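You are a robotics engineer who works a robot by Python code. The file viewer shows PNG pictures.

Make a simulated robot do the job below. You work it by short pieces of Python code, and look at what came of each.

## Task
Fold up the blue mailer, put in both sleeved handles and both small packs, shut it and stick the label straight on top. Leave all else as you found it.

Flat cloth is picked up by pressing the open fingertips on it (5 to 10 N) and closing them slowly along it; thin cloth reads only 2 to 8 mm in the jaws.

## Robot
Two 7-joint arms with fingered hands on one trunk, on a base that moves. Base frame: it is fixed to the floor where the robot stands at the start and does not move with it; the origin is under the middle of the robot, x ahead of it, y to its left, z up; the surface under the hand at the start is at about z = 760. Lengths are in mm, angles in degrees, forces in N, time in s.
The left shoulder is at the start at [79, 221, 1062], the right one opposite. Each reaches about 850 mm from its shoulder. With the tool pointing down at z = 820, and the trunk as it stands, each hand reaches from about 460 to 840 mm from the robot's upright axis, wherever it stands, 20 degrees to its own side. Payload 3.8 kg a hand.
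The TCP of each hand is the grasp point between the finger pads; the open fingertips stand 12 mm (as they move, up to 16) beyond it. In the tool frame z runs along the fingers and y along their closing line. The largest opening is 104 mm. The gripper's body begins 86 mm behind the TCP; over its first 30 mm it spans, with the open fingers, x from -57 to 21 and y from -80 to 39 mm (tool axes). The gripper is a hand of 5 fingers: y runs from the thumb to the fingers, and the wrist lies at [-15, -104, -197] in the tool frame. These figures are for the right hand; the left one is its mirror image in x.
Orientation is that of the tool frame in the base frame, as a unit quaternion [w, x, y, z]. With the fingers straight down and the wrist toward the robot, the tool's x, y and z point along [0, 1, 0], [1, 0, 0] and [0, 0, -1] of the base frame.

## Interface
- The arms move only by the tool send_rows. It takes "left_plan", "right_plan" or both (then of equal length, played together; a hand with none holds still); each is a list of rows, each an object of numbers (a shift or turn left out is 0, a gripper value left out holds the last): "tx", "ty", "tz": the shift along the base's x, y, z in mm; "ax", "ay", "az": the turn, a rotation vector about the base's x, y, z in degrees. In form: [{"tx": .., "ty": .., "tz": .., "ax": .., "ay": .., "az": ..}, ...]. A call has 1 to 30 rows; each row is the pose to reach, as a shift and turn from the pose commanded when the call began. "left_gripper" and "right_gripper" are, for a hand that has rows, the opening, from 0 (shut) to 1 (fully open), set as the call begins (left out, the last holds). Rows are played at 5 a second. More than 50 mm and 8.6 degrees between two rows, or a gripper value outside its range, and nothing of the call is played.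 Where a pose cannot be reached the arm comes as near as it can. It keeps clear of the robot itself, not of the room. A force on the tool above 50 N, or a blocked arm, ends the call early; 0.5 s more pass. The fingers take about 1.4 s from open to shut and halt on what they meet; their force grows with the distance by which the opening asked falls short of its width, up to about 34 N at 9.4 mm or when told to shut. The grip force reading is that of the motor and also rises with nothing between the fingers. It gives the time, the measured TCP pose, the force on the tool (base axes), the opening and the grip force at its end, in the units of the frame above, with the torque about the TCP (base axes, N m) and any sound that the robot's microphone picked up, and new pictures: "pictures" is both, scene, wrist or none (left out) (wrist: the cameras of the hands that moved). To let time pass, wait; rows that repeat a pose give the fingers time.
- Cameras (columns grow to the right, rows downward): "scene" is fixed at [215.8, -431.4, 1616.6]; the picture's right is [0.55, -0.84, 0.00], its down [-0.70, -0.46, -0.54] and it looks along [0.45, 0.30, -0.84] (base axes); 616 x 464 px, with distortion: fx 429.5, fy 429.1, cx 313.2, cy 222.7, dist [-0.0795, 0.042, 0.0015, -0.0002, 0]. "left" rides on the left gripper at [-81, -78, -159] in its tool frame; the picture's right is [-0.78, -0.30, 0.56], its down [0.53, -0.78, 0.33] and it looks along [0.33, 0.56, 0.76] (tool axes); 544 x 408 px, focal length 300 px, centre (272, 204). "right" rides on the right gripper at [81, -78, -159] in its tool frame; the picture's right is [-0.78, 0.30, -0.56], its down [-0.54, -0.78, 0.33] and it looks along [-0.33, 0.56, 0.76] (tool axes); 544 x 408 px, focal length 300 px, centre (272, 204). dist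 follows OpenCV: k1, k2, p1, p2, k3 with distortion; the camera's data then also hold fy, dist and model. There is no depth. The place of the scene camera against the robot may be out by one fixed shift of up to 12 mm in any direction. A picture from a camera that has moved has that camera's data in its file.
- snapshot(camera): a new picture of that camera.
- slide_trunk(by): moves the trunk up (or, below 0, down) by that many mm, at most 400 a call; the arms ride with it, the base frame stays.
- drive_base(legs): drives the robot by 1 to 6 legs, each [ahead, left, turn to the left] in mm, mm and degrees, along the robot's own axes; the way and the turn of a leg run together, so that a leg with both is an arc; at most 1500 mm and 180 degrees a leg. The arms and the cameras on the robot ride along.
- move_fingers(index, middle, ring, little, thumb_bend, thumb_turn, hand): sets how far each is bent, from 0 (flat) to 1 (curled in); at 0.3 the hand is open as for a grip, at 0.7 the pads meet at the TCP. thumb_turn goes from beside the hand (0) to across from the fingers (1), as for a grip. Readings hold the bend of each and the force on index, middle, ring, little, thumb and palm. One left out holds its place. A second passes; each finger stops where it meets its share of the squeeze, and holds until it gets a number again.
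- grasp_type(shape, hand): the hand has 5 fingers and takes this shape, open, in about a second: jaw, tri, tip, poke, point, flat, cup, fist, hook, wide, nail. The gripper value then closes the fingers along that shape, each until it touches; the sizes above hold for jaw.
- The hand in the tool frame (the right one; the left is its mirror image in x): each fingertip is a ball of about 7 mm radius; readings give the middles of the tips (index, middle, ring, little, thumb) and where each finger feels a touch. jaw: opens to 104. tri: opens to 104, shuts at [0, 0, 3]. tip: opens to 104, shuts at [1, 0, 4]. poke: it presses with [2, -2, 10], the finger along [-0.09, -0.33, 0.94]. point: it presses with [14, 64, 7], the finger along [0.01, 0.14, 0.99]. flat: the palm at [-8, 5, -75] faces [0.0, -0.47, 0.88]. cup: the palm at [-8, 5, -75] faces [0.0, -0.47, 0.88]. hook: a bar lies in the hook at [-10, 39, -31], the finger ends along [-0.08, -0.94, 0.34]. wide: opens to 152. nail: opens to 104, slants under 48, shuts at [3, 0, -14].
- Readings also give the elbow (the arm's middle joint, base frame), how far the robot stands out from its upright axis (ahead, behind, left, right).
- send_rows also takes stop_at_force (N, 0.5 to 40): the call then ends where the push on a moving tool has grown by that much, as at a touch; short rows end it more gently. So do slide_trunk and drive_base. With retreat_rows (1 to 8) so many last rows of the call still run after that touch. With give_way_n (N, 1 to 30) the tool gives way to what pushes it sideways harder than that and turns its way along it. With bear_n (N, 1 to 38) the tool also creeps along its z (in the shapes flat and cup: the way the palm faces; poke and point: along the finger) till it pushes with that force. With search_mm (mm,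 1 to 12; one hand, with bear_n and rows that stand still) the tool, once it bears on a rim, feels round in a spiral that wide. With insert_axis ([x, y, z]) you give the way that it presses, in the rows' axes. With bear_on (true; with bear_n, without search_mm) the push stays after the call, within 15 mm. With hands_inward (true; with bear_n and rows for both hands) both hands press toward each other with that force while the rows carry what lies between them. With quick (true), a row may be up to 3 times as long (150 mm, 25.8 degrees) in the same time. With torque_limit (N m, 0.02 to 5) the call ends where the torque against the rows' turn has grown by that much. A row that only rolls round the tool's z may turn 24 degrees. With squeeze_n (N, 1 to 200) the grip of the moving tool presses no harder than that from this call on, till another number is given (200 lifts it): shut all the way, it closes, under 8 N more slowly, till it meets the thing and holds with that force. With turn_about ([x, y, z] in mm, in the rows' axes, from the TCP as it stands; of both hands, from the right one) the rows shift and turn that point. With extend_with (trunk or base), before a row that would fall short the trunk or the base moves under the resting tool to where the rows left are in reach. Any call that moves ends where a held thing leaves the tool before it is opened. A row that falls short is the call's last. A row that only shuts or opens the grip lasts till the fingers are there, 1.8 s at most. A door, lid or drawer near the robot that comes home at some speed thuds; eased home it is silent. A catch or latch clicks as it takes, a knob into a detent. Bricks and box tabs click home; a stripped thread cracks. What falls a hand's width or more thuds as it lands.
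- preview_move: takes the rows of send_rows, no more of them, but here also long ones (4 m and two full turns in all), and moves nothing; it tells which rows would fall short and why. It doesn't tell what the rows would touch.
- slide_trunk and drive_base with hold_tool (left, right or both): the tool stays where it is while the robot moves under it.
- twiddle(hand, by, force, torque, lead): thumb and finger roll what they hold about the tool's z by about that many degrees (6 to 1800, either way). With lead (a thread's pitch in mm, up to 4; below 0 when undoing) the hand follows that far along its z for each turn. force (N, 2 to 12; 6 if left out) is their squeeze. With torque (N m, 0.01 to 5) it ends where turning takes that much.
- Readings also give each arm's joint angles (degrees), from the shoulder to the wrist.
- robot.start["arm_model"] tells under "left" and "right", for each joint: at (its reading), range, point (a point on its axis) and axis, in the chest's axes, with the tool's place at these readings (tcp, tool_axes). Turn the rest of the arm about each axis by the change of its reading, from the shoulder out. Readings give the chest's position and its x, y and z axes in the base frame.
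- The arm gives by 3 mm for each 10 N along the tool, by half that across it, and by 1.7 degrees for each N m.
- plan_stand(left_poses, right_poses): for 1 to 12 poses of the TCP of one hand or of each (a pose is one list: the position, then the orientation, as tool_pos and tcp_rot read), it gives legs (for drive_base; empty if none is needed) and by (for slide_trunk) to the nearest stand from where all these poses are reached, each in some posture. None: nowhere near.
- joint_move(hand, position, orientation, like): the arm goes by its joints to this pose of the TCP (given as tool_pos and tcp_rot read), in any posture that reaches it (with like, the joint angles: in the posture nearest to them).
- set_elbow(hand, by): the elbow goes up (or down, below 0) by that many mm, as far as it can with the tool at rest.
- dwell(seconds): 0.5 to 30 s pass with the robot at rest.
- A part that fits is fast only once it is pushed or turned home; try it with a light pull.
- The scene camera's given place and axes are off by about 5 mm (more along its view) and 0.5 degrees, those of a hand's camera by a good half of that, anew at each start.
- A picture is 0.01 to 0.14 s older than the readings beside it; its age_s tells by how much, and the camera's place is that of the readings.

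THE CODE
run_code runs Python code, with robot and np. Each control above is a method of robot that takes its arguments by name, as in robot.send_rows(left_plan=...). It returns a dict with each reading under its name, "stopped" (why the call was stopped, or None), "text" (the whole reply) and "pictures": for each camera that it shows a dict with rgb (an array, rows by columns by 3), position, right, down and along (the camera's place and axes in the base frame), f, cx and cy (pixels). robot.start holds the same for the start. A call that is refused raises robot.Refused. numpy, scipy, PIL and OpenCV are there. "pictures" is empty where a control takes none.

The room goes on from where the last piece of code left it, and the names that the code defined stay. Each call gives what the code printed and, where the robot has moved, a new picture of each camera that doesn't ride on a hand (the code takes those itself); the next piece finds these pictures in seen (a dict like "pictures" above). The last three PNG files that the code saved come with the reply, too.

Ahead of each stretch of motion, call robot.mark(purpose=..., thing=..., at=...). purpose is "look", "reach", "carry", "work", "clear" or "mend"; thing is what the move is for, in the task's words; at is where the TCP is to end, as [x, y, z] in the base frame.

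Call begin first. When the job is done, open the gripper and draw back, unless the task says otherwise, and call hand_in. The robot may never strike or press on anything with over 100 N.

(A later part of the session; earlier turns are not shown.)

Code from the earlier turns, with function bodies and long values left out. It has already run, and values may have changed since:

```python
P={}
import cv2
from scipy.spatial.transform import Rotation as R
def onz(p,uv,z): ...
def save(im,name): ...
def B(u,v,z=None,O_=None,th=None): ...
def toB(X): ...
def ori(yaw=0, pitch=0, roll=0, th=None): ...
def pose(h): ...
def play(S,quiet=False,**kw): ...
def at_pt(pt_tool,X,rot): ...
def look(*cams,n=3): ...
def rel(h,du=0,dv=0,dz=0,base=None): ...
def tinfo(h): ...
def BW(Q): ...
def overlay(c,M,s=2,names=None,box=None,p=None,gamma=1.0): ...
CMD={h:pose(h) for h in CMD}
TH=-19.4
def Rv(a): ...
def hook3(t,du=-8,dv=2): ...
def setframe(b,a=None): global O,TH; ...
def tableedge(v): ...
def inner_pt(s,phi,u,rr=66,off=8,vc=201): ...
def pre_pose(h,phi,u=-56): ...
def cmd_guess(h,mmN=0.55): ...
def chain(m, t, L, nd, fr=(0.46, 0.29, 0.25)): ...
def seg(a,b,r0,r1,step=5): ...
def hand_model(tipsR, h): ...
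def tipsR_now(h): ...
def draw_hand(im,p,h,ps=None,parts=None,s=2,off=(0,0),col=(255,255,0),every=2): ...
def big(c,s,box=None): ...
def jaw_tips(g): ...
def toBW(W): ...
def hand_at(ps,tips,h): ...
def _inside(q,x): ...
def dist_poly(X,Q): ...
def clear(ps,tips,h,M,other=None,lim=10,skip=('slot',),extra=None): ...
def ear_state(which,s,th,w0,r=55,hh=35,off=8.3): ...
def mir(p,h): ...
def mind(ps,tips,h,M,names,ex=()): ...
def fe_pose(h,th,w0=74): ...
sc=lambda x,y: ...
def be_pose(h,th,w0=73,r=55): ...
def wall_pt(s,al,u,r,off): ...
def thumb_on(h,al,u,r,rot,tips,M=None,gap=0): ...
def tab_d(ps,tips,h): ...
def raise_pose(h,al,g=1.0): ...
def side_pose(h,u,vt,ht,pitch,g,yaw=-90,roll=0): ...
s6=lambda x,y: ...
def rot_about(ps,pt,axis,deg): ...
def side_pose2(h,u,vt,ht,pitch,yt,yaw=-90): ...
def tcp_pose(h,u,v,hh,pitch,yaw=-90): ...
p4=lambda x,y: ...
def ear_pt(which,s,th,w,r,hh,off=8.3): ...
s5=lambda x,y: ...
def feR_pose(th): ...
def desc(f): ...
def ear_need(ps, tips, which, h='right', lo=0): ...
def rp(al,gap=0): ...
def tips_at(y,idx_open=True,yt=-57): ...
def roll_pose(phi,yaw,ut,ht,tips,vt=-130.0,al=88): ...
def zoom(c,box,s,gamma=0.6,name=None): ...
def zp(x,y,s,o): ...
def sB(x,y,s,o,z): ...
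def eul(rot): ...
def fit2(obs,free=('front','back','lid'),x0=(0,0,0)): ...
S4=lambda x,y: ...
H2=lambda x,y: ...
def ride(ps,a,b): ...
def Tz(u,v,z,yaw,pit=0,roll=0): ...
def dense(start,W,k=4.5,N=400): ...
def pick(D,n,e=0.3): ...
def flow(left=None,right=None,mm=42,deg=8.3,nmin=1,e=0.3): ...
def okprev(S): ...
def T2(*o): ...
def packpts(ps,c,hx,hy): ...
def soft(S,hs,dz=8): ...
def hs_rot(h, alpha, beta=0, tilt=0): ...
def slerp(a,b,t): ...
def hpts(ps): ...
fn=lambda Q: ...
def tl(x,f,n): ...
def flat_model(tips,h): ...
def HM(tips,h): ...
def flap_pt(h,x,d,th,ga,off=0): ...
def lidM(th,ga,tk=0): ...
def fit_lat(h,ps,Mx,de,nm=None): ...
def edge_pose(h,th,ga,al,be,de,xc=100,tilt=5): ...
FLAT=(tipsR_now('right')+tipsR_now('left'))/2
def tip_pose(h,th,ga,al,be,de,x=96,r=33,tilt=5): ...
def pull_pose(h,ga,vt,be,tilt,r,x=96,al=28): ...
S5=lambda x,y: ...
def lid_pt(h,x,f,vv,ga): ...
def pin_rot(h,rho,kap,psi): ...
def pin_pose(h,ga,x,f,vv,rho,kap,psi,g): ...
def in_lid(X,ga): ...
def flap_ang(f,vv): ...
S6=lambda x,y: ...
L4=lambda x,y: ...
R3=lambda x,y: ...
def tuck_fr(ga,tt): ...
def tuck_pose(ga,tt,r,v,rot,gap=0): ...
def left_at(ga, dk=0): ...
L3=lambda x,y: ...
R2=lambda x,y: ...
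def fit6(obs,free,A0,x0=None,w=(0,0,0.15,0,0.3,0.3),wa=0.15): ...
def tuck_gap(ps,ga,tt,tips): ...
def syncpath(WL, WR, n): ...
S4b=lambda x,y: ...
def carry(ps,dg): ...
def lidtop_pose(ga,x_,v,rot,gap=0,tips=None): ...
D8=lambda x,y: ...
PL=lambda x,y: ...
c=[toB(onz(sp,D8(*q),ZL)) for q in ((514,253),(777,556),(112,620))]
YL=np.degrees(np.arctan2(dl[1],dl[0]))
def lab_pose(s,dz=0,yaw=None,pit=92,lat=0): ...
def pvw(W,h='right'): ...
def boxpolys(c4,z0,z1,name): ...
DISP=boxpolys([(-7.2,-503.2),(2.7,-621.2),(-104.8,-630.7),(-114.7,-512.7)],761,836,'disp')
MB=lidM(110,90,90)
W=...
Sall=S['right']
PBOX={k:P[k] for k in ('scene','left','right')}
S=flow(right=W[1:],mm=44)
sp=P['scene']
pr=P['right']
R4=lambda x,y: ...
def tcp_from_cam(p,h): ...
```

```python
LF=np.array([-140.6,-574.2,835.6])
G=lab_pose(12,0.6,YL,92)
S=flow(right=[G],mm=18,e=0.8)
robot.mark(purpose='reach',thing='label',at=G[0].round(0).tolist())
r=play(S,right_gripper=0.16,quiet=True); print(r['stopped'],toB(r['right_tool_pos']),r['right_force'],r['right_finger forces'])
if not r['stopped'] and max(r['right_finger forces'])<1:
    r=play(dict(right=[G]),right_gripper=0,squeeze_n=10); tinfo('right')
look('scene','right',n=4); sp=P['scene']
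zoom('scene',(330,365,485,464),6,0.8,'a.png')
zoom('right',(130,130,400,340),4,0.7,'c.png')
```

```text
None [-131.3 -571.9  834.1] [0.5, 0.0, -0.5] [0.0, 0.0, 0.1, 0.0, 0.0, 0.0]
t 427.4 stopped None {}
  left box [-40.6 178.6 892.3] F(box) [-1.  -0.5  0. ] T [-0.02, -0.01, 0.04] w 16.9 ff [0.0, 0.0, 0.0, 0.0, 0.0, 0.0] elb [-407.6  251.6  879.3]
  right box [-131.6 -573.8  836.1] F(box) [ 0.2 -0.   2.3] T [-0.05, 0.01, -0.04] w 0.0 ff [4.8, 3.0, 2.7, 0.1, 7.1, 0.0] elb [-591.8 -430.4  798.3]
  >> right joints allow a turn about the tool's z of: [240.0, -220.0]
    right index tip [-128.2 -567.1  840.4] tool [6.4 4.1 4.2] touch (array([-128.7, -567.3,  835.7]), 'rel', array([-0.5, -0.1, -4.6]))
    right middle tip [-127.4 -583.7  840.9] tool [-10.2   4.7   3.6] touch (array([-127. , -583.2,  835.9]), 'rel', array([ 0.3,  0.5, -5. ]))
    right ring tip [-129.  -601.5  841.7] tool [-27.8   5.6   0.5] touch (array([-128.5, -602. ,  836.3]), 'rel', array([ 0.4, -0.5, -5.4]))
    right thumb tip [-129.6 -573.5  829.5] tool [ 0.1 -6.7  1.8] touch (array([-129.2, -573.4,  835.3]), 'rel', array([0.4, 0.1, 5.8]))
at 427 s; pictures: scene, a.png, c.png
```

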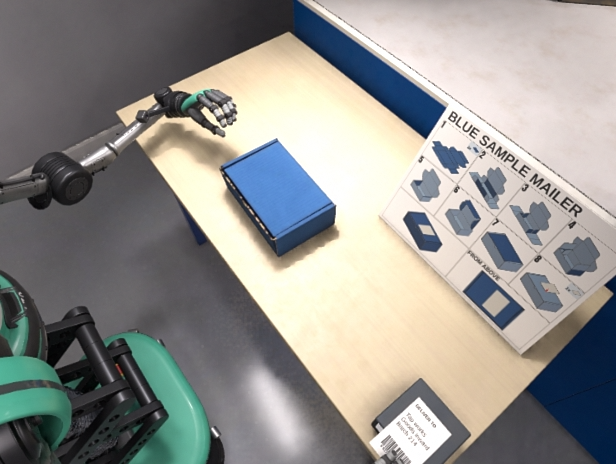

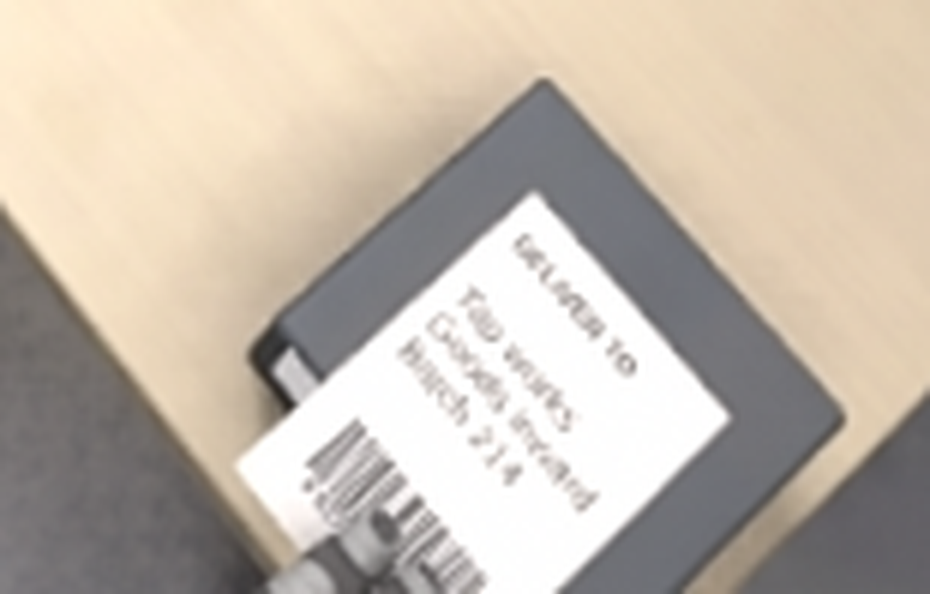

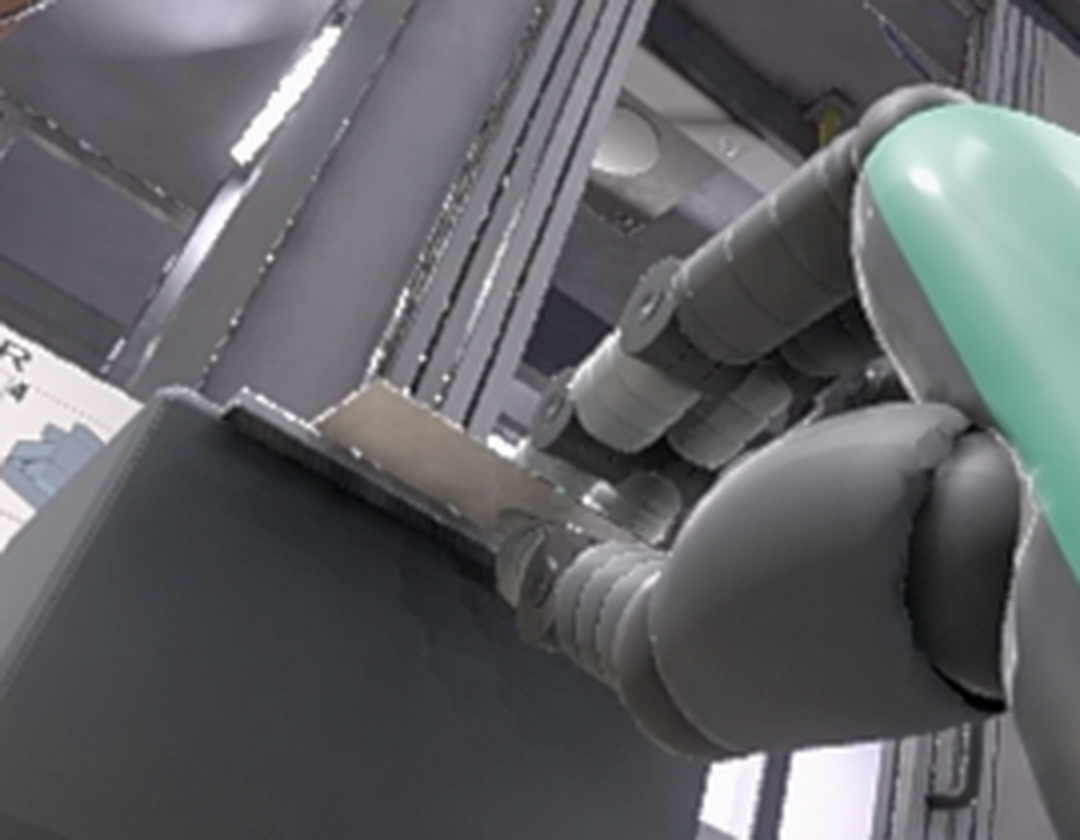

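```python
G0=pose('right'); LAB0=np.array([c[0],c[1],c[2]+c[1]-c[0],c[2]]); LAB0[:,2]=835.6
LABT=G0[1].inv().apply(BW(LAB0)-G0[0]); print(LABT.round(1))
Sr=[lab_pose(12-a_,0.6+b_,YL,92) for a_,b_ in ((3,2),(7,6),(11,12),(14,19),(16,26))]
robot.mark(purpose='carry',thing='label',at=Sr[-1][0].round(0).tolist())
r=play(dict(right=Sr),stop_at_force=9); tinfo('right')
look('scene','right',n=4); sp=P['scene']
def labW(ps=None,T_=None):
    ps=ps or pose('right'); return toBW(ps[0]+ps[1].apply(LABT if T_ is None else T_))
save(overlay('scene',{'l':labW(),'d':DISP['disptop']},6,box=(330,365,485,464)),'a.png')
save(overlay('right',{'l':labW(),'d':DISP['disptop']},4,box=(130,130,400,340),gamma=0.7),'c.png')
```

```text
[[ 38.5  -4.4 106.3]
 [-38.5  -4.3 106.5]
 [-39.   -0.1  -9.2]
 [ 38.   -0.2  -9.4]]
t 429.2 stopped None {}
  left box [-40.5 178.4 892.4] F(box) [ 0.2 -0.4 -0.3] T [-0.02, 0.03, 0.01] w 16.9 ff [0.0, 0.0, 0.0, 0.1, 0.1, 0.0] elb [-407.6  251.6  879.3]
  right box [-148.1 -573.7  860.1] F(box) [-0.2  0.  -0.2] T [0.02, 0.01, 0.01] w 0.0 ff [5.1, 2.9, 0.0, 0.0, 8.3, 0.0] elb [-615.7 -431.1  806.1]
  >> right joints allow a turn about the tool's z of: [230.0, -220.0]
    right index tip [-144.6 -567.   864.4] tool [6.4 4.1 4.2] touch (array([-145.2, -567.9,  860.1]), 'rel', array([-0.6, -0.9, -4.2]))
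    right middle tip [-143.8 -583.5  864.9] tool [-10.2   4.7   3.6] touch (array([-142.7, -581.6,  860.4]), 'rel', array([ 1.1,  1.9, -4.5]))
    right thumb tip [-146.  -573.6  854.2] tool [-0.1 -6.   1.9] touch (array([-145.4, -573.1,  858.8]), 'rel', array([0.6, 0.4, 4.6]))
at 429 s; pictures: scene, a.png, c.png
```

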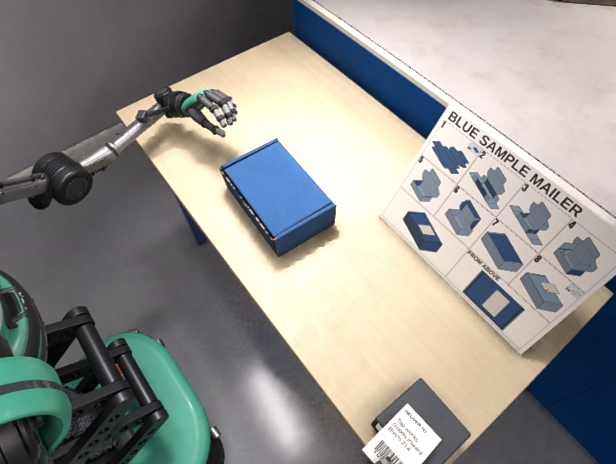

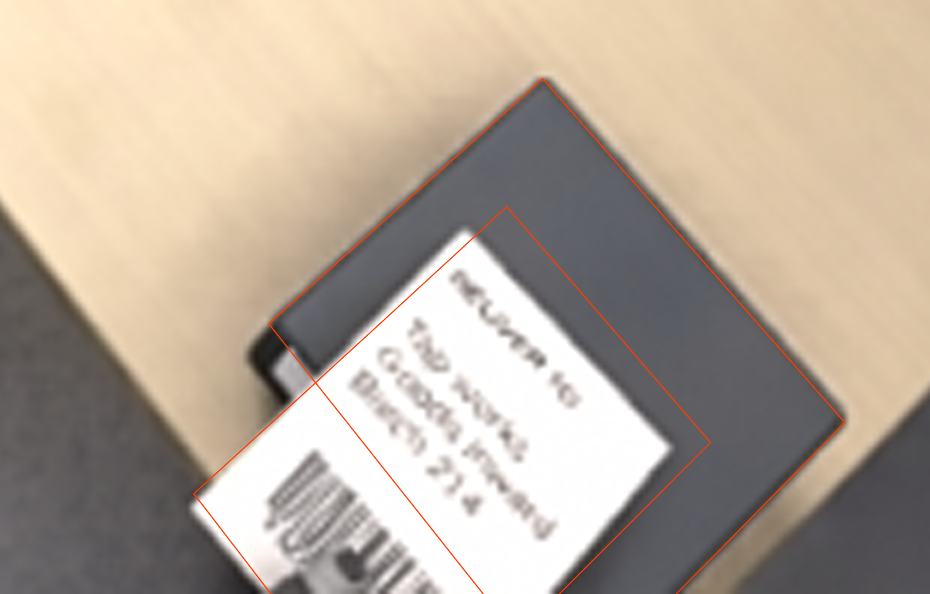

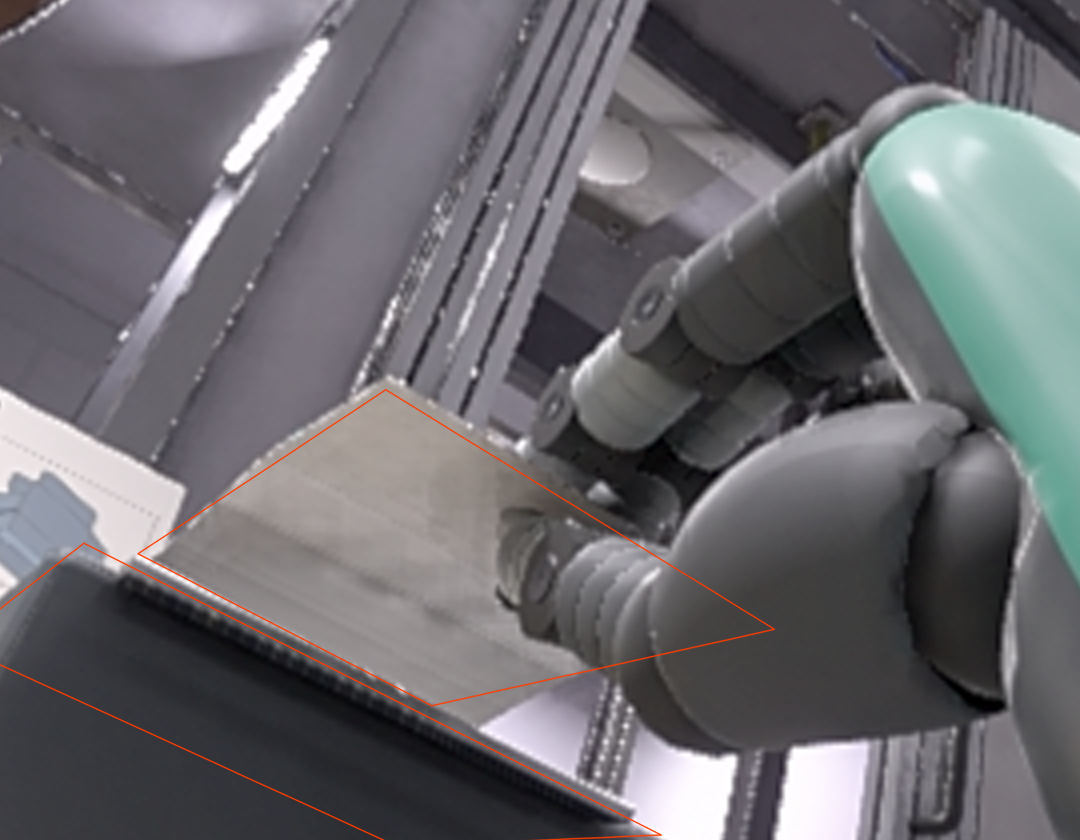

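```python
HOV=Tz(-58,-21,945,0,90,0)
W=[Tz(-150,-570,900,YL,92),Tz(-135,-520,945,YL,92),Tz(-95,-400,955,4,91),Tz(-68,-250,952,2,90),HOV]
S=flow(right=W,mm=42,e=0.5)
oth=hand_at(pose('left'),jaw_tips(0.17),'left')
for ps in S['right'][::3]: print(toB(ps[0]).round(0),clear(ps,jaw_tips(0),'right',{**DISP,**MB},oth,lim=25))
if okprev(S):
    robot.mark(purpose='carry',thing='label',at=Tz(-52,-21,865,0,80)[0].round(0).tolist())
    r=play(S); tinfo('right')
look('scene','right','left',n=4); sp=P['scene']
save(overlay('scene',{'l':labW()},6,box=(180,100,350,270),gamma=1.0),'a.png')
save(overlay('left',{'l':labW()},2,gamma=0.8),'b.png')
save(overlay('right',{'l':labW()},2,gamma=0.7),'c.png')
```

```text
[-149. -573.  881.] label:thumb 24
[-139. -531.  941.] 
[-104. -429.  954.] 
[ -76. -309.  954.] 
[ -62. -188.  950.] 
[-57. -88. 947.] 
[-58. -21. 945.] 
19 rows: every row is in reach
t 434.6 stopped None {}
  left box [-40.4 178.4 892.4] F(box) [-0.  -0.7 -0.3] T [0.02, -0.01, 0.02] w 16.9 ff [0.0, 0.1, 0.1, 0.0, 0.1, 0.0] elb [-407.2  252.6  877.2]
  right box [-58.7 -19.2 943.1] F(box) [-0.4 -0.4 -0.1] T [0.0, 0.0, 0.0] w 0.0 ff [4.8, 3.1, 0.0, 0.0, 7.8, 0.0] elb [-460.2 -286.2  785.8]
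  >> right joints allow a turn about the tool's z of: [50.0, -40.0]
    right index tip [-54.6 -13.6 948.4] tool [5.6 5.3 4.1] touch (array([-55.7, -13. , 942.8]), 'rel', array([-1.1,  0.6, -5.6]))
    right middle tip [-55.1 -30.9 947.5] tool [-11.7   4.4   3.6] touch (array([-56.5, -28.3, 942.2]), 'rel', array([-1.4,  2.6, -5.3]))
    right thumb tip [-56.4 -17.8 937.2] tool [ 1.4 -5.9  2.3] touch (array([-55.4, -18.6, 942.3]), 'rel', array([ 1. , -0.8,  5.1]))
at 435 s; pictures: scene, a.png, b.png, c.png
```

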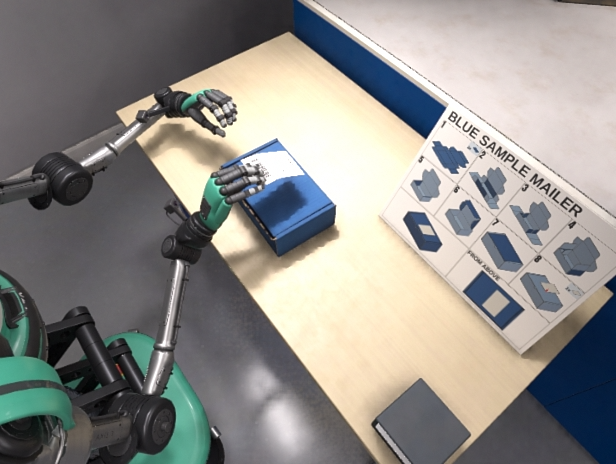

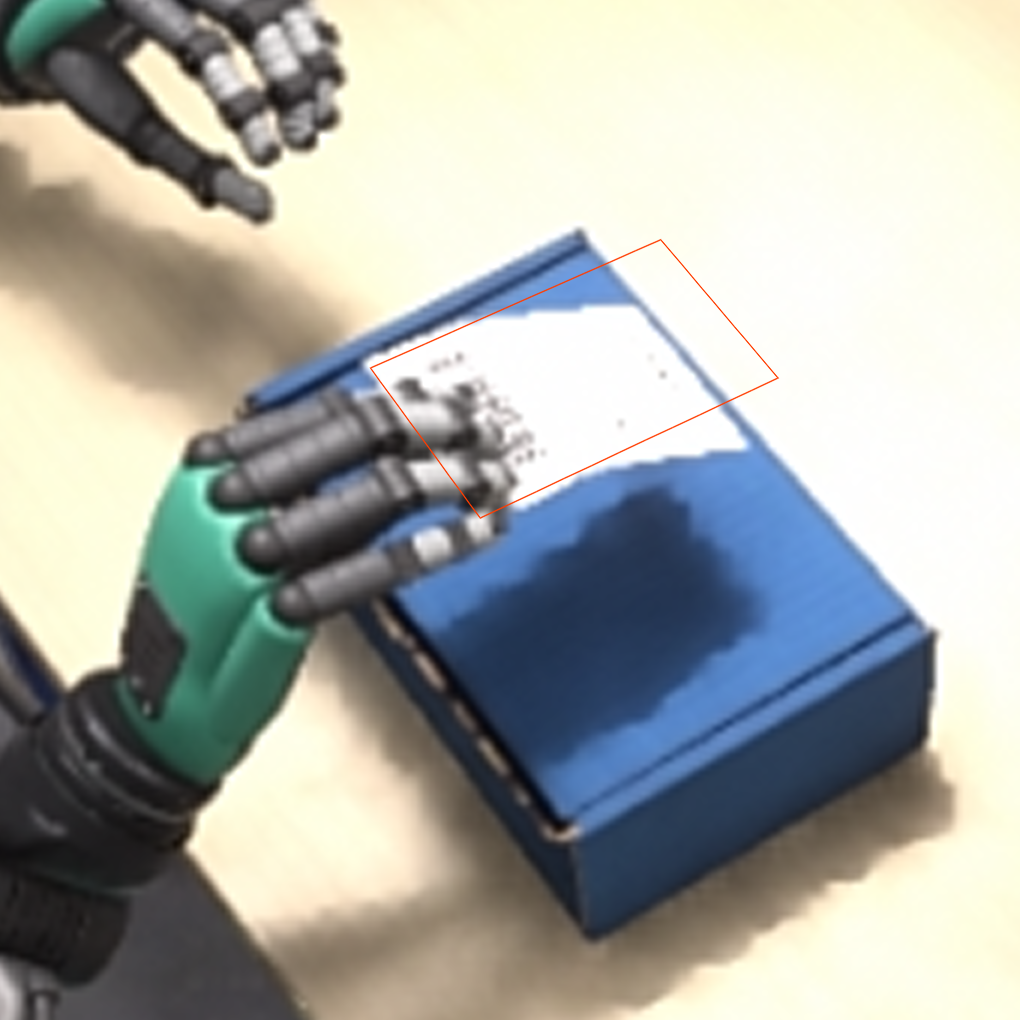

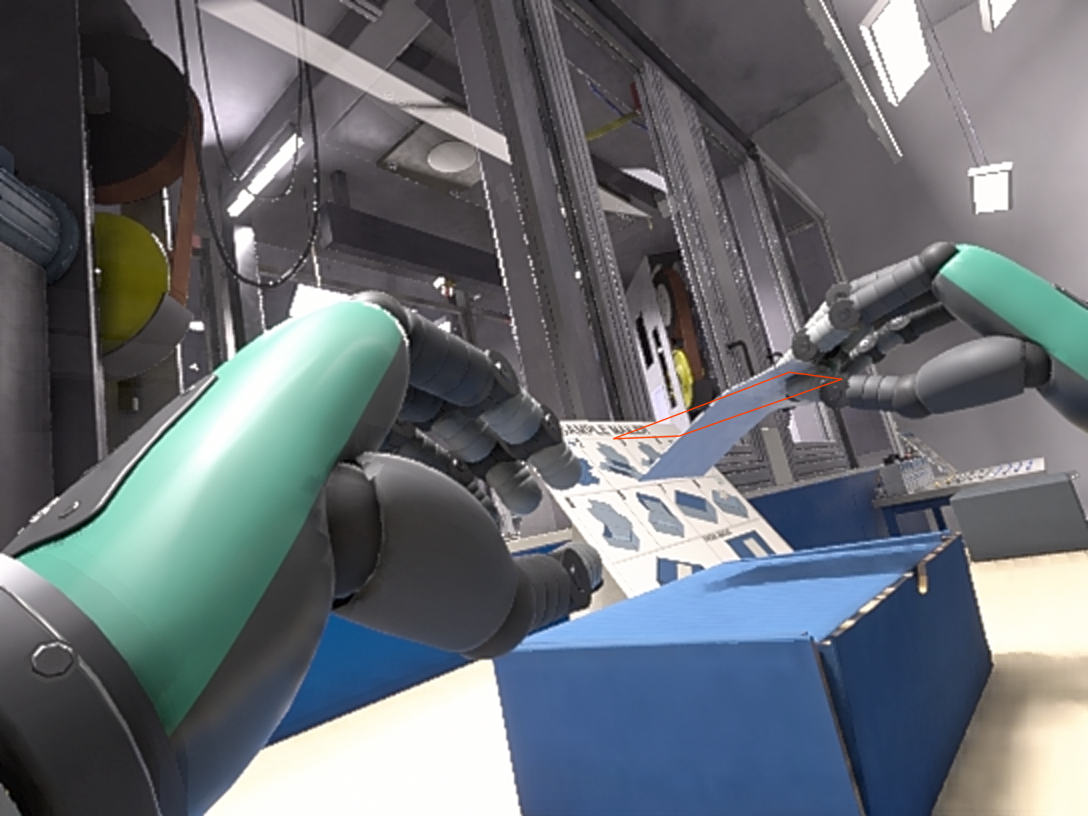

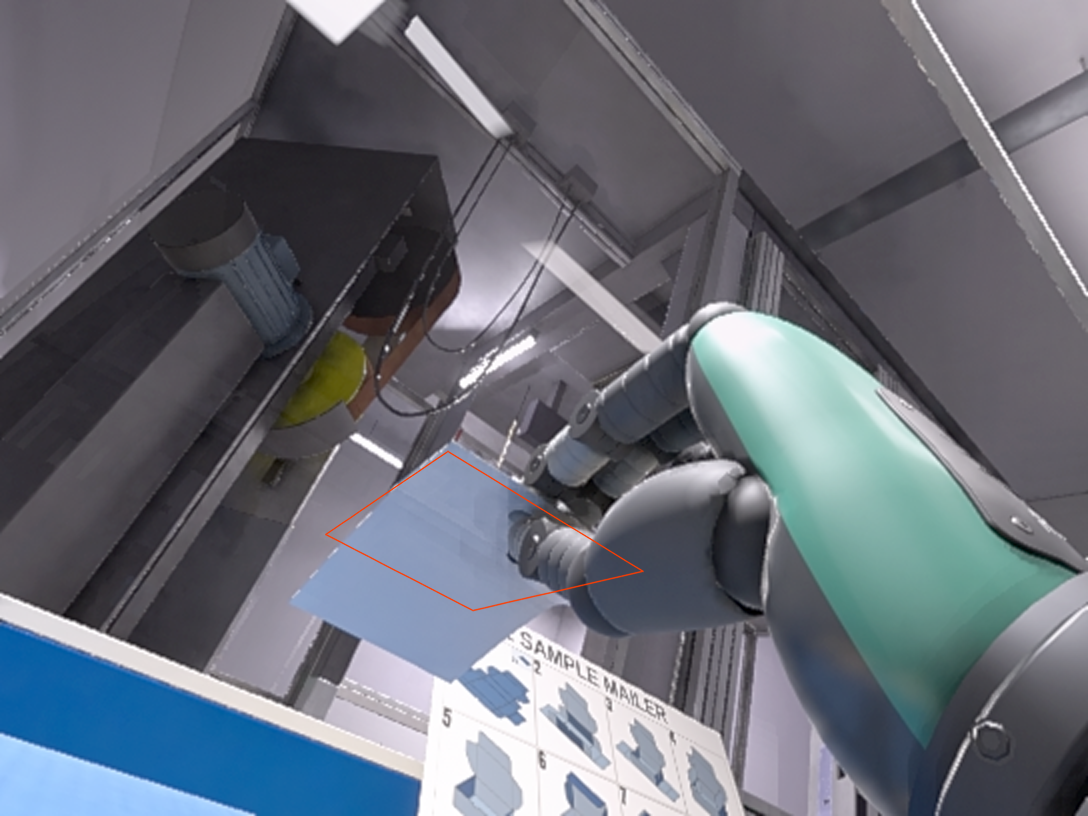

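```python
look('scene',n=8); sp=P['scene']
zoom('scene',(210,130,345,265),8,1.6,'a.png')
zoom('left',(300,160,440,260),8,0.8,'b.png')
zoom('right',(130,200,330,360),6,0.8,'c.png')
```

```text
at 435 s; pictures: a.png, b.png, c.png
```

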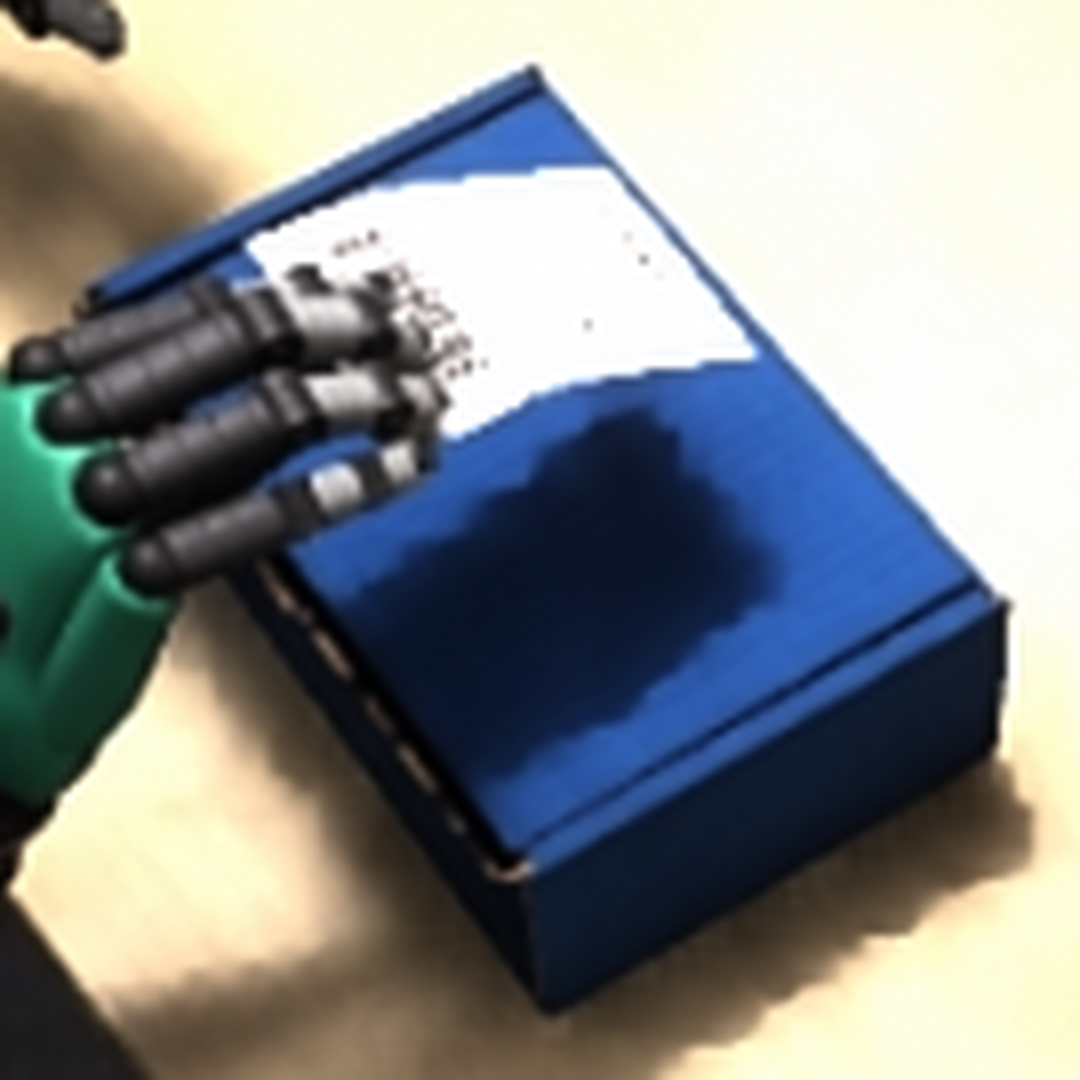

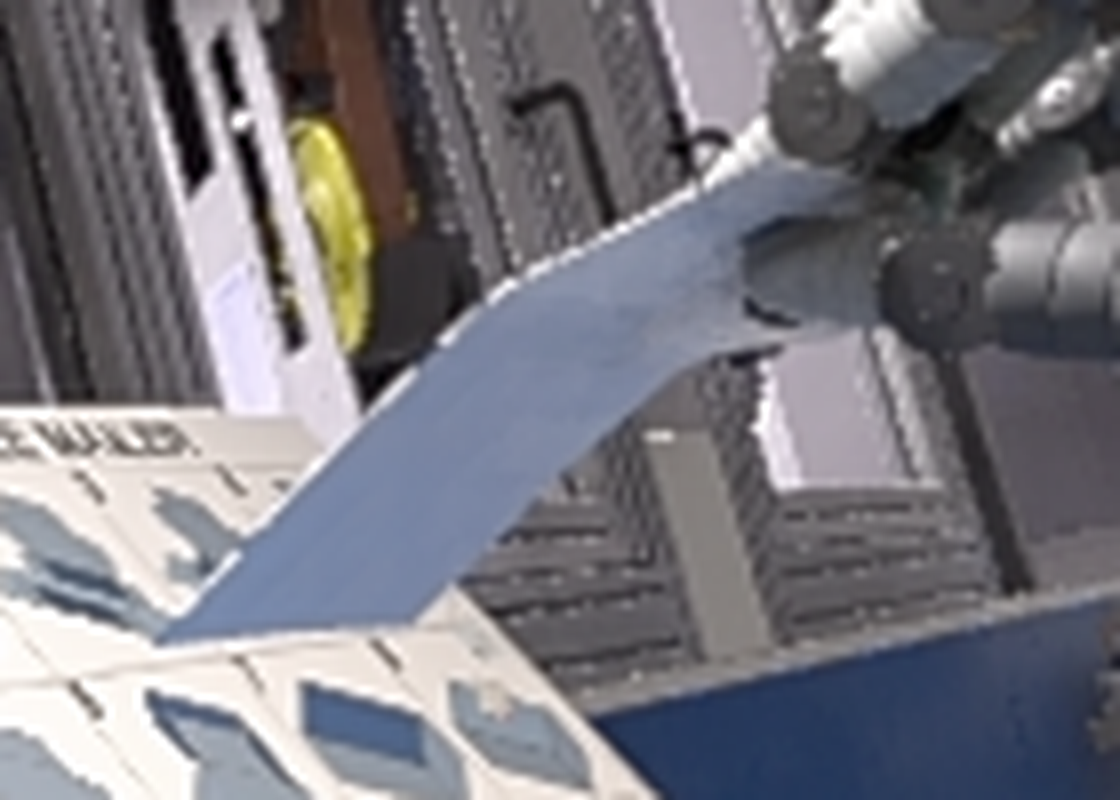

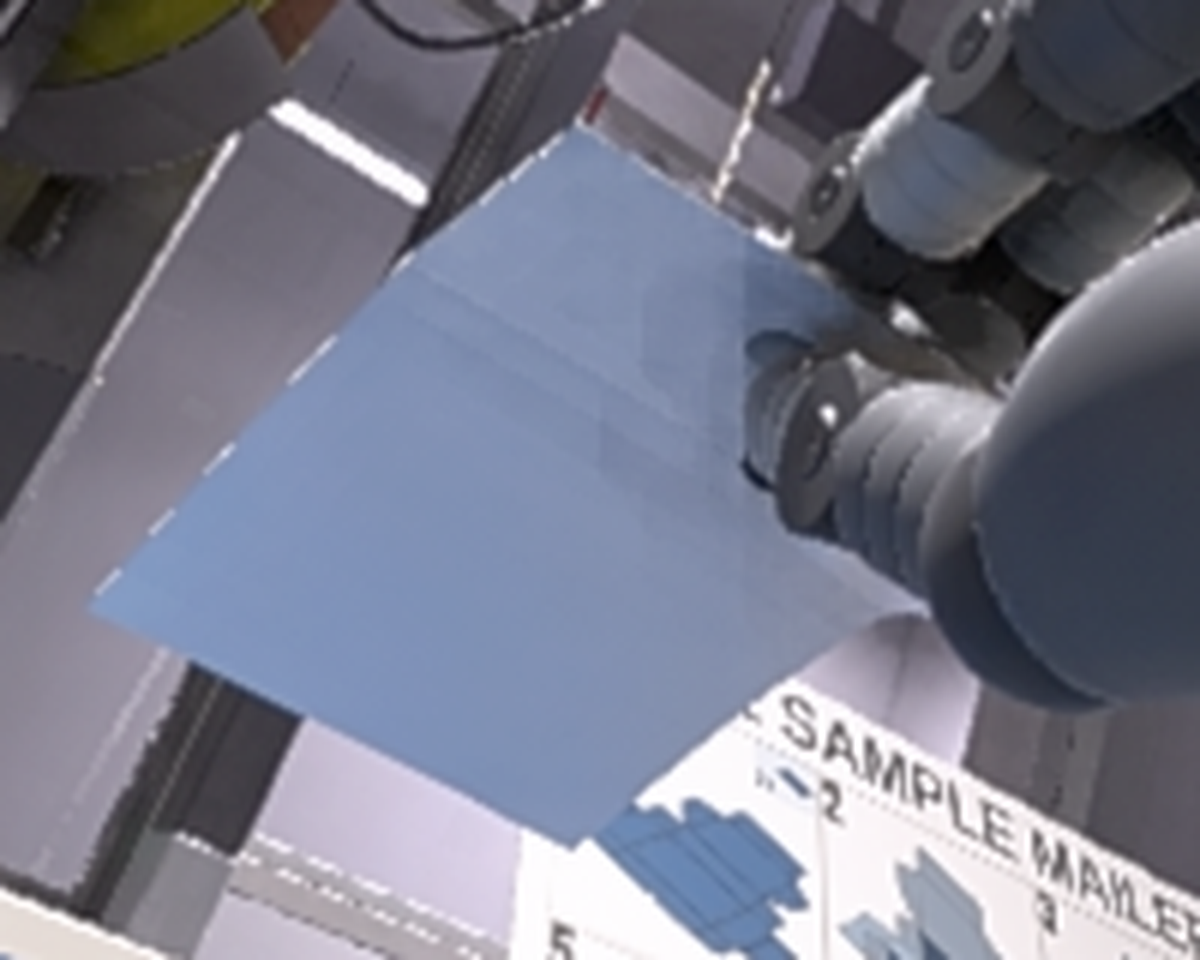

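```python
S8=lambda x,y: zp(x,y,8,(210,130)); L8=lambda x,y: zp(x,y,8,(300,160)); R6=lambda x,y: zp(x,y,6,(130,200)); pl,pr=P['left'],P['right']
Q={}
for n,o in dict(farL=[(sp,S8(607,168)),(pl,L8(152,643)),(pr,R6(86,608))],farR=[(sp,S8(760,355)),(pl,L8(412,622)),(pr,R6(572,850))],
   nearL=[(sp,S8(243,243)),(pr,R6(580,122))],kinkL=[(sp,S8(372,188)),(pl,L8(490,295))],kinkR=[(sp,S8(550,392)),(pl,L8(690,362)),(pr,R6(885,618))]).items():
    Q[n],res=T2(*o); print(n,Q[n],res)
    if len(o)==3: print('     sc+r',T2(o[0],o[2])[0],'sc+l',T2(o[0],o[1])[0],'l+r',T2(o[1],o[2])[0])
d=Q['farL']-Q['farR']; print('far edge yaw',np.degrees(np.arctan2(-d[0],d[1])),'roll',np.degrees(np.arctan2(d[2],d[1])),np.linalg.norm(d))
d=Q['farL']-Q['nearL']; print('left edge yaw',np.degrees(np.arctan2(d[1],d[0])))
# box corners
pb=PBOX['right']
for n,o in dict(backL=[(sp,S8(535,65)),(pb,H2(311,271))],frontL=[(sp,S8(85,290)),(pb,H2(47,362))],lidBL=[(sp,S8(548,92)),(pb,H2(323,285))],lidFL=[(pb,H2(86,391))],lidFR=[(sp,S8(518,853)),(pb,H2(637,783))],wallFR=[(sp,S8(533,868)),(pb,H2(663,793))]).items():
    if len(o)>1: print(n,*T2(*o))
for n,q in dict(backL=(535,65),backR=(1012,603),frontR=(530,872),frontL=(85,290),lidBL=(548,92),lidBR=(980,580),lidFR=(518,853)).items(): print(n,toB(onz(sp,S8(*q),840 if n[0]!='l' else 837)))
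print('base',toB(onz(sp,S8(550,1013),761)),toB(onz(sp,S8(997,750),761)))
```

```text
farL [ 36.2  20.7 908.5] 0.7
     sc+r [ 36.9  21.2 907.6] sc+l [ 36.   20.3 909.8] l+r [ 35.8  20.6 908.2]
farR [ 37.  -55.7 906.2] 0.7
     sc+r [ 37.8 -55.2 905.2] sc+l [ 36.7 -56.5 907.4] l+r [ 35.6 -54.8 905.8]
nearL [-70.   19.2 946. ] 0.4
kinkL [-32.1  21.1 942.7] 0.2
kinkR [-24.2 -56.6 935. ] 0.8
     sc+r [-24.7 -56.3 933.9] sc+l [-24.4 -56.8 935.7] l+r [-22.7 -57.8 935.5]
far edge yaw 0.5574677620680465 roll 1.7761859945040168 76.41658063803929
left edge yaw 0.7943043705772874
backL [ 69.4 125.8 837.6] 1.7
frontL [-86.8 120.6 837.5] 1.1
lidBL [ 67.9 115.9 836. ] 1.1
lidFR [ -75.3 -112.5  833.6] 0.2
wallFR [ -75.6 -121.1  837.7] 0.5
backL [ 69. 126. 840.]
backR [  77.  -120.1  840. ]
frontR [ -76.9 -122.7  840. ]
frontL [-87.  119.9 840. ]
lidBL [ 67.9 116.6 837. ]
lidBR [  75.3 -107.3  837. ]
lidFR [ -75.9 -114.3  837. ]
base [ -76.6 -121.6  761. ] [  77.9 -117.2  761. ]
at 435 s; pictures: none, as the robot has not moved
```

```python
from scipy.ndimage import map_coordinates
def edge_fit(p,A,Bq,z,w=4,n=40,ch=0,trim=0.12):
    # subpixel edge between picture points A and Bq; gives points on plane z (box frame) and the line's yaw
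    img=np.asarray(p['rgb']).astype(float)[:,:,ch]; A=np.array(A,float);Bq=np.array(Bq,float); d=(Bq-A)/np.linalg.norm(Bq-A); nn=np.array([-d[1],d[0]]); pts=[]
    s=np.linspace(-w,w,int(8*w)+1)
    for t in np.linspace(trim,1-trim,n):
        c_=A+(Bq-A)*t; X=c_+s[:,None]*nn; v=map_coordinates(img,[X[:,1],X[:,0]],order=1); g=np.abs(np.gradient(v)); g=np.maximum(g-0.4*g.max(),0)
        pts.append(toB(onz(p,tuple(c_+nn*(g@s)/g.sum()),z))[:2])
    pts=np.array(pts); m=pts.mean(0); U=np.linalg.svd(pts-m)[2]; a=np.degrees(np.arctan2(U[0][1],U[0][0])); a=(a+45)%90-45
    return m.round(1),round(a,2),round(np.std((pts-m)@U[1]),2)
ps_=PBOX['scene']
print('back top',edge_fit(ps_,S8(548,80),S8(990,590),838,w=3))
print('left top',edge_fit(ps_,S8(200,232),S8(535,65),840,w=3))
print('right base',edge_fit(ps_,S8(550,1013),S8(997,750),761,w=3))
print('front base',edge_fit(ps_,S8(230,590),S8(545,1010),761,w=3))
print('right top',edge_fit(ps_,S8(533,868),S8(1005,603),840,w=2,ch=2))
pb=PBOX['right']
print('R cam: back',edge_fit(pb,H2(323,285),H2(530,450),838,w=3),'left',edge_fit(pb,H2(47,362),H2(311,271),840,w=3),'front base',edge_fit(pb,H2(5,542),H2(420,812),761,w=3))
print(FLAT)
```

```text
back top (array([72.3, -1.3]), np.float64(1.75), np.float64(0.23))
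left top (array([  9.4, 123. ]), np.float64(3.15), np.float64(0.89))
right base (array([  -0.9, -120.7]), np.float64(1.74), np.float64(0.33))
front base (array([-81.1, -34.6]), np.float64(1.8), np.float64(0.27))
right top (array([  -1.7, -121.4]), np.float64(1.97), np.float64(0.16))
R cam: back (array([67.2, 45.8]), np.float64(1.84), np.float64(0.17)) left (array([-31.3, 120.3]), np.float64(1.62), np.float64(0.14)) front base (array([-84.3,  24.8]), np.float64(1.66), np.float64(0.07))
[[ 12.3  95.9 -23.8]
 [-10.8 105.9 -20.5]
 [-32.8  98.1 -24. ]
 [-54.8  75.2 -36.1]
 [ 40.5  56.4 -46.7]]
at 435 s; pictures: none, as the robot has not moved
```

```python
QW={k:B(*v) for k,v in Q.items()}
setframe([-4.5,0.8,0,1.78],dict(front=89,back=90))
HU,HH=77,76
Q={k:toB(v) for k,v in QW.items()}; print(Q); FE=(Q['farL']+Q['farR'])/2; print('far edge',FE,'tcp cmd',toB(CMD['right'][0]),eul(CMD['right'][1]))
MB=lidM(110,91,90); print(MB['lid'].round(1))
ZLID=lambda u: 838.3-(77-u)*0.02
def move_about(ps,piv,yaw,roll,to):
    Rb_=R.from_euler('z',TH,degrees=True); Rr=Rb_*R.from_euler('zx',[yaw,roll],degrees=True)*Rb_.inv()
    return (B(*to)+Rr.apply(ps[0]-B(*piv)),Rr*ps[1])
RA=move_about(CMD['right'],FE,1.1,-1.8,(57.5,-21,844)); print('RA',toB(RA[0]),eul(RA[1]),clear(RA,jaw_tips(0),'right',MB,lim=30))
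def right_lay(h,pit,du):
    base=RA; rot=R.from_rotvec(base[1].apply([1,0,0])*np.radians(90-pit))*base[1]
    pin=toB(base[0]+base[1].apply([0,-0.5,3.5])); return at_pt(np.array([0,-0.5,3.5]),(pin[0]+du,pin[1],836.5+h),rot)
for h,pit in ((38,90),(34,86),(30,82),(26,78),(24,74),(20,68)):
    ps=right_lay(h,pit,-3); print(h,pit,eul(ps[1]),toB(ps[0]),clear(ps,jaw_tips(0),'right',MB,lim=30),'| open',clear(ps,jaw_tips(0.12),'right',MB,lim=10))
def left_flat(u,v,dz,yaw,pit): return at_pt(mir(FLAT[1],'left'),(u,v,ZLID(u)+7.3+dz),ori(yaw,pit,0))
RB=right_lay(28,79,-3); oth=hand_at(RB,jaw_tips(0),'right')
for yaw,pit in ((-55,10),(-62,10),(-62,14),(-68,10)):
    ps=left_flat(45,-5,0,yaw,pit); Hd=hand_at(ps,FLAT,'left')
    print(yaw,pit,[toB(ps[0]+ps[1].apply(mir(t,'left'))).round(0).tolist() for t in FLAT],clear(ps,FLAT,'left',{'lid':MB['lid'],'stL':MB['stL']},oth,lim=40))
    print('   ',pvw([left_flat(45,-5,40,yaw,pit),ps],'left').split('\n')[0][:200])
```

```text
frame [667.7 -38.5] -22.03
{'farL': array([ 41.3,  18.6, 908.5]), 'farR': array([ 39.7, -57.7, 906.2]), 'nearL': array([-64.9,  20.5, 946. ]), 'kinkL': array([-27. ,  21.2, 942.7]), 'kinkR': array([-21.5, -56.7, 935. ])}
far edge [ 40.5 -19.6 907.3] tcp cmd [-54.2 -20.1 945. ] yaw -1.8 pitch 90.0 xz 0.0
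[[  77.  -111.   838.8]
 [ -72.5 -111.   836.2]
 [ -72.5  111.   836.2]
 [  77.   111.   838.8]]
RA [-37.1 -22.2 881.7] yaw -0.7 pitch 90.0 xz -1.8 front:thumb -2 lid:thumb 3 tuck:thumb 3 table:wrist 12
38 90 yaw -0.7 pitch 90.0 xz -1.8 [-40.1 -22.2 875. ] front:thumb -6 lid:thumb -2 tuck:thumb -2 table:wrist 9 | open front:thumb -9 lid:thumb -3 tuck:thumb -3 table:wrist 9
34 86 yaw -0.7 pitch 86.0 xz -1.8 [-40.1 -22.2 871.2] front:thumb -7 lid:thumb -2 tuck:thumb -2 table:wrist 19 | open front:thumb -8 lid:thumb -4 tuck:thumb -4
30 82 yaw -0.7 pitch 82.0 xz -1.8 [-40.  -22.2 867.5] front:thumb -6 lid:thumb -2 tuck:thumb -2 table:wrist 28 | open front:thumb -9 lid:thumb -4 tuck:thumb -4
26 78 yaw -0.7 pitch 78.0 xz -1.8 [-40.  -22.2 863.7] front:thumb -7 lid:thumb -3 tuck:thumb -3 | open front:thumb -9 lid:thumb -5 tuck:thumb -5
24 74 yaw -0.7 pitch 74.0 xz -1.8 [-39.9 -22.2 861.9] front:thumb -6 lid:thumb -2 tuck:thumb -2 | open front:thumb -7 lid:thumb -4 tuck:thumb -4
20 68 yaw -0.7 pitch 68.0 xz -1.8 [-39.7 -22.2 858.3] front:thumb -4 lid:thumb -1 tuck:thumb -1 | open front:thumb -7 lid:thumb -4 tuck:thumb -4
-55 10 [[20.0, -10.0, 846.0], [45.0, -5.0, 845.0], [58.0, 14.0, 847.0], [62.0, 47.0, 855.0], [-28.0, 9.0, 862.0]] lid:middle -1 stL:thenar 39 other-10:thumb 3
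    every row is in reach
-62 10 [[20.0, -7.0, 846.0], [45.0, -5.0, 845.0], [61.0, 13.0, 847.0], [68.0, 45.0, 855.0], [-25.0, 18.0, 862.0]] lid:middle -1 stL:thenar 36 other-10:thumb 11
    every row is in reach
-62 14 [[20.0, -7.0, 846.0], [45.0, -5.0, 845.0], [61.0, 13.0, 846.0], [68.0, 45.0, 853.0], [-26.0, 19.0, 858.0]] lid:middle -1 stL:thenar 26 other-10:thumb 13
    every row is in reach
-68 10 [[20.0, -4.0, 846.0], [45.0, -5.0, 845.0], [62.0, 11.0, 847.0], [73.0, 42.0, 855.0], [-22.0, 25.0, 862.0]] lid:middle -1 stL:thenar 34 other-10:thumb 19
    every row is in reach
at 435 s; pictures: scene
```

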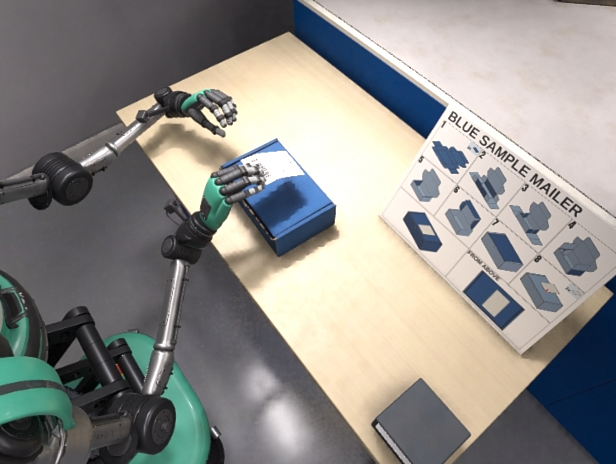

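```python
from scipy.optimize import minimize
def label_shape(h,pit,EIw=138e3,n=8,a0=5.5,L1=23.5,L2=77):
    # pinch at (0,h); gives the points (u,z) with the lid at z=0
    t0=np.radians(90-pit+a0); l=L2/n
    def pts(d):
        t=t0+np.cumsum(d); P0=np.array([L1*np.cos(t0),h-L1*np.sin(t0)])
        return np.vstack([[0,h],P0,P0+np.cumsum(np.c_[l*np.cos(t),-l*np.sin(t)],0)])
    kk=EIw/l*np.r_[1.6,np.ones(n-1)]
    def E(d):
        p=pts(d)[1:]; return (0.5*(kk*d**2).sum()+l*((p[1:,1]+p[:-1,1])/2).sum())/1000
    s=minimize(E,np.full(n,-0.05),constraints={'type':'ineq','fun':lambda d: pts(d)[1:,1]},method='SLSQP',options=dict(maxiter=300,ftol=1e-10))
    return pts(s.x)
for EIw in (120e3,138e3,160e3): print(EIw,(label_shape(100,90,EIw)[-1]-[0,100]).round(1))
pin=toB(CMD['right'][0]+CMD['right'][1].apply([0,-0.5,3.5])); print('measured',(FE-pin).round(1))
def right_lay2(h,pit,ufar=57.5,EIw=138e3):
    sh=label_shape(h,pit,EIw); base=RA; rot=R.from_rotvec(base[1].apply([1,0,0])*np.radians(90-pit))*base[1]
    pin=toB(base[0]+base[1].apply([0,-0.5,3.5])); return at_pt(np.array([0,-0.5,3.5]),(ufar-sh[-1,0],pin[1],ZLID(55)+h),rot),sh
for h,pit in ((52,85),(48,85),(46,82),(42,80),(38,76),(34,72),(30,68),(27,65),(24,62),(22,58)):
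    ps,sh=right_lay2(h,pit); print(h,pit,toB(ps[0]).round(1),'tip',sh[-1].round(1),'z',sh[1:,1].round(0),clear(ps,jaw_tips(0),'right',MB,lim=16),'| open',clear(ps,jaw_tips(0.12),'right',MB,lim=6))
im=cv2.resize((255*(P['left']['rgb']/255.)**0.8).astype(np.uint8),None,fx=4,fy=4,interpolation=cv2.INTER_CUBIC)
parts={k:v for k,v in HM(jaw_tips(0),'right').items() if k in('thumb','thenar')}
save(draw_hand(im,P['left'],'right',CMD['right'],parts,s=4,every=1)[400:1000,1400:2176],'a.png')
```

```text
120000.0 [ 89. -41.]
138000.0 [ 90.8 -38. ]
160000.0 [ 92.5 -35. ]
measured [ 91.2   0.7 -37.2]
52 85 [-33.8 -22.2 890.7] tip [87.9  7.2] z [48. 45. 41. 36. 31. 25. 19. 13.  7.] front:thumb 9 lid:thumb 14 tuck:thumb 14 | open 
48 85 [-33.8 -22.2 886.7] tip [87.9  3.2] z [44. 41. 37. 32. 27. 21. 15.  9.  3.] front:thumb 5 lid:thumb 10 tuck:thumb 10 | open front:thumb 4
46 82 [-33.7 -22.2 884.8] tip [87.8  0. ] z [41. 37. 33. 28. 23. 17. 12.  6.  0.] front:thumb 7 lid:thumb 11 tuck:thumb 11 | open front:thumb 5
42 80 [-36.6 -22.2 881. ] tip [90.7  0. ] z [36. 32. 28. 24. 19. 14. 10.  5.  0.] front:thumb 6 lid:thumb 11 tuck:thumb 11 | open front:thumb 5
38 76 [-38.8 -22.2 877.2] tip [93.  0.] z [30. 27. 23. 19. 15. 11.  7.  3.  0.] front:thumb 7 lid:thumb 11 tuck:thumb 11 | open front:thumb 5
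34 72 [-40.  -22.2 873.4] tip [94.3  0. ] z [25. 21. 17. 13. 10.  7.  4.  2.  0.] front:thumb 7 lid:thumb 11 tuck:thumb 11 | open front:thumb 5
30 68 [-40.3 -22.2 869.6] tip [94.7  0. ] z [19. 15. 11.  8.  5.  3.  2.  1.  0.] front:thumb 6 lid:thumb 10 tuck:thumb 10 | open front:thumb 4
27 65 [-40.1 -22.2 866.8] tip [94.7  0. ] z [15. 11.  7.  4.  2.  1.  0.  0.  0.] front:thumb 6 lid:thumb 9 tuck:thumb 9 | open front:thumb 3 lid:thumb 6 tuck:thumb 6
24 62 [-40.  -22.2 863.9] tip [94.7  0. ] z [11.  7.  3.  1.  0.  0.  0.  0.  0.] front:thumb 5 lid:thumb 8 tuck:thumb 8 | open front:thumb 2 lid:thumb 5 tuck:thumb 5
22 58 [-39.4 -22.2 862.1] tip [94.2 -0. ] z [ 8.  3.  1.  0. -0. -0. -0. -0. -0.] front:thumb 6 lid:thumb 8 tuck:thumb 8 | open front:thumb 3 lid:thumb 4 tuck:thumb 6
at 435 s; pictures: a.png
```

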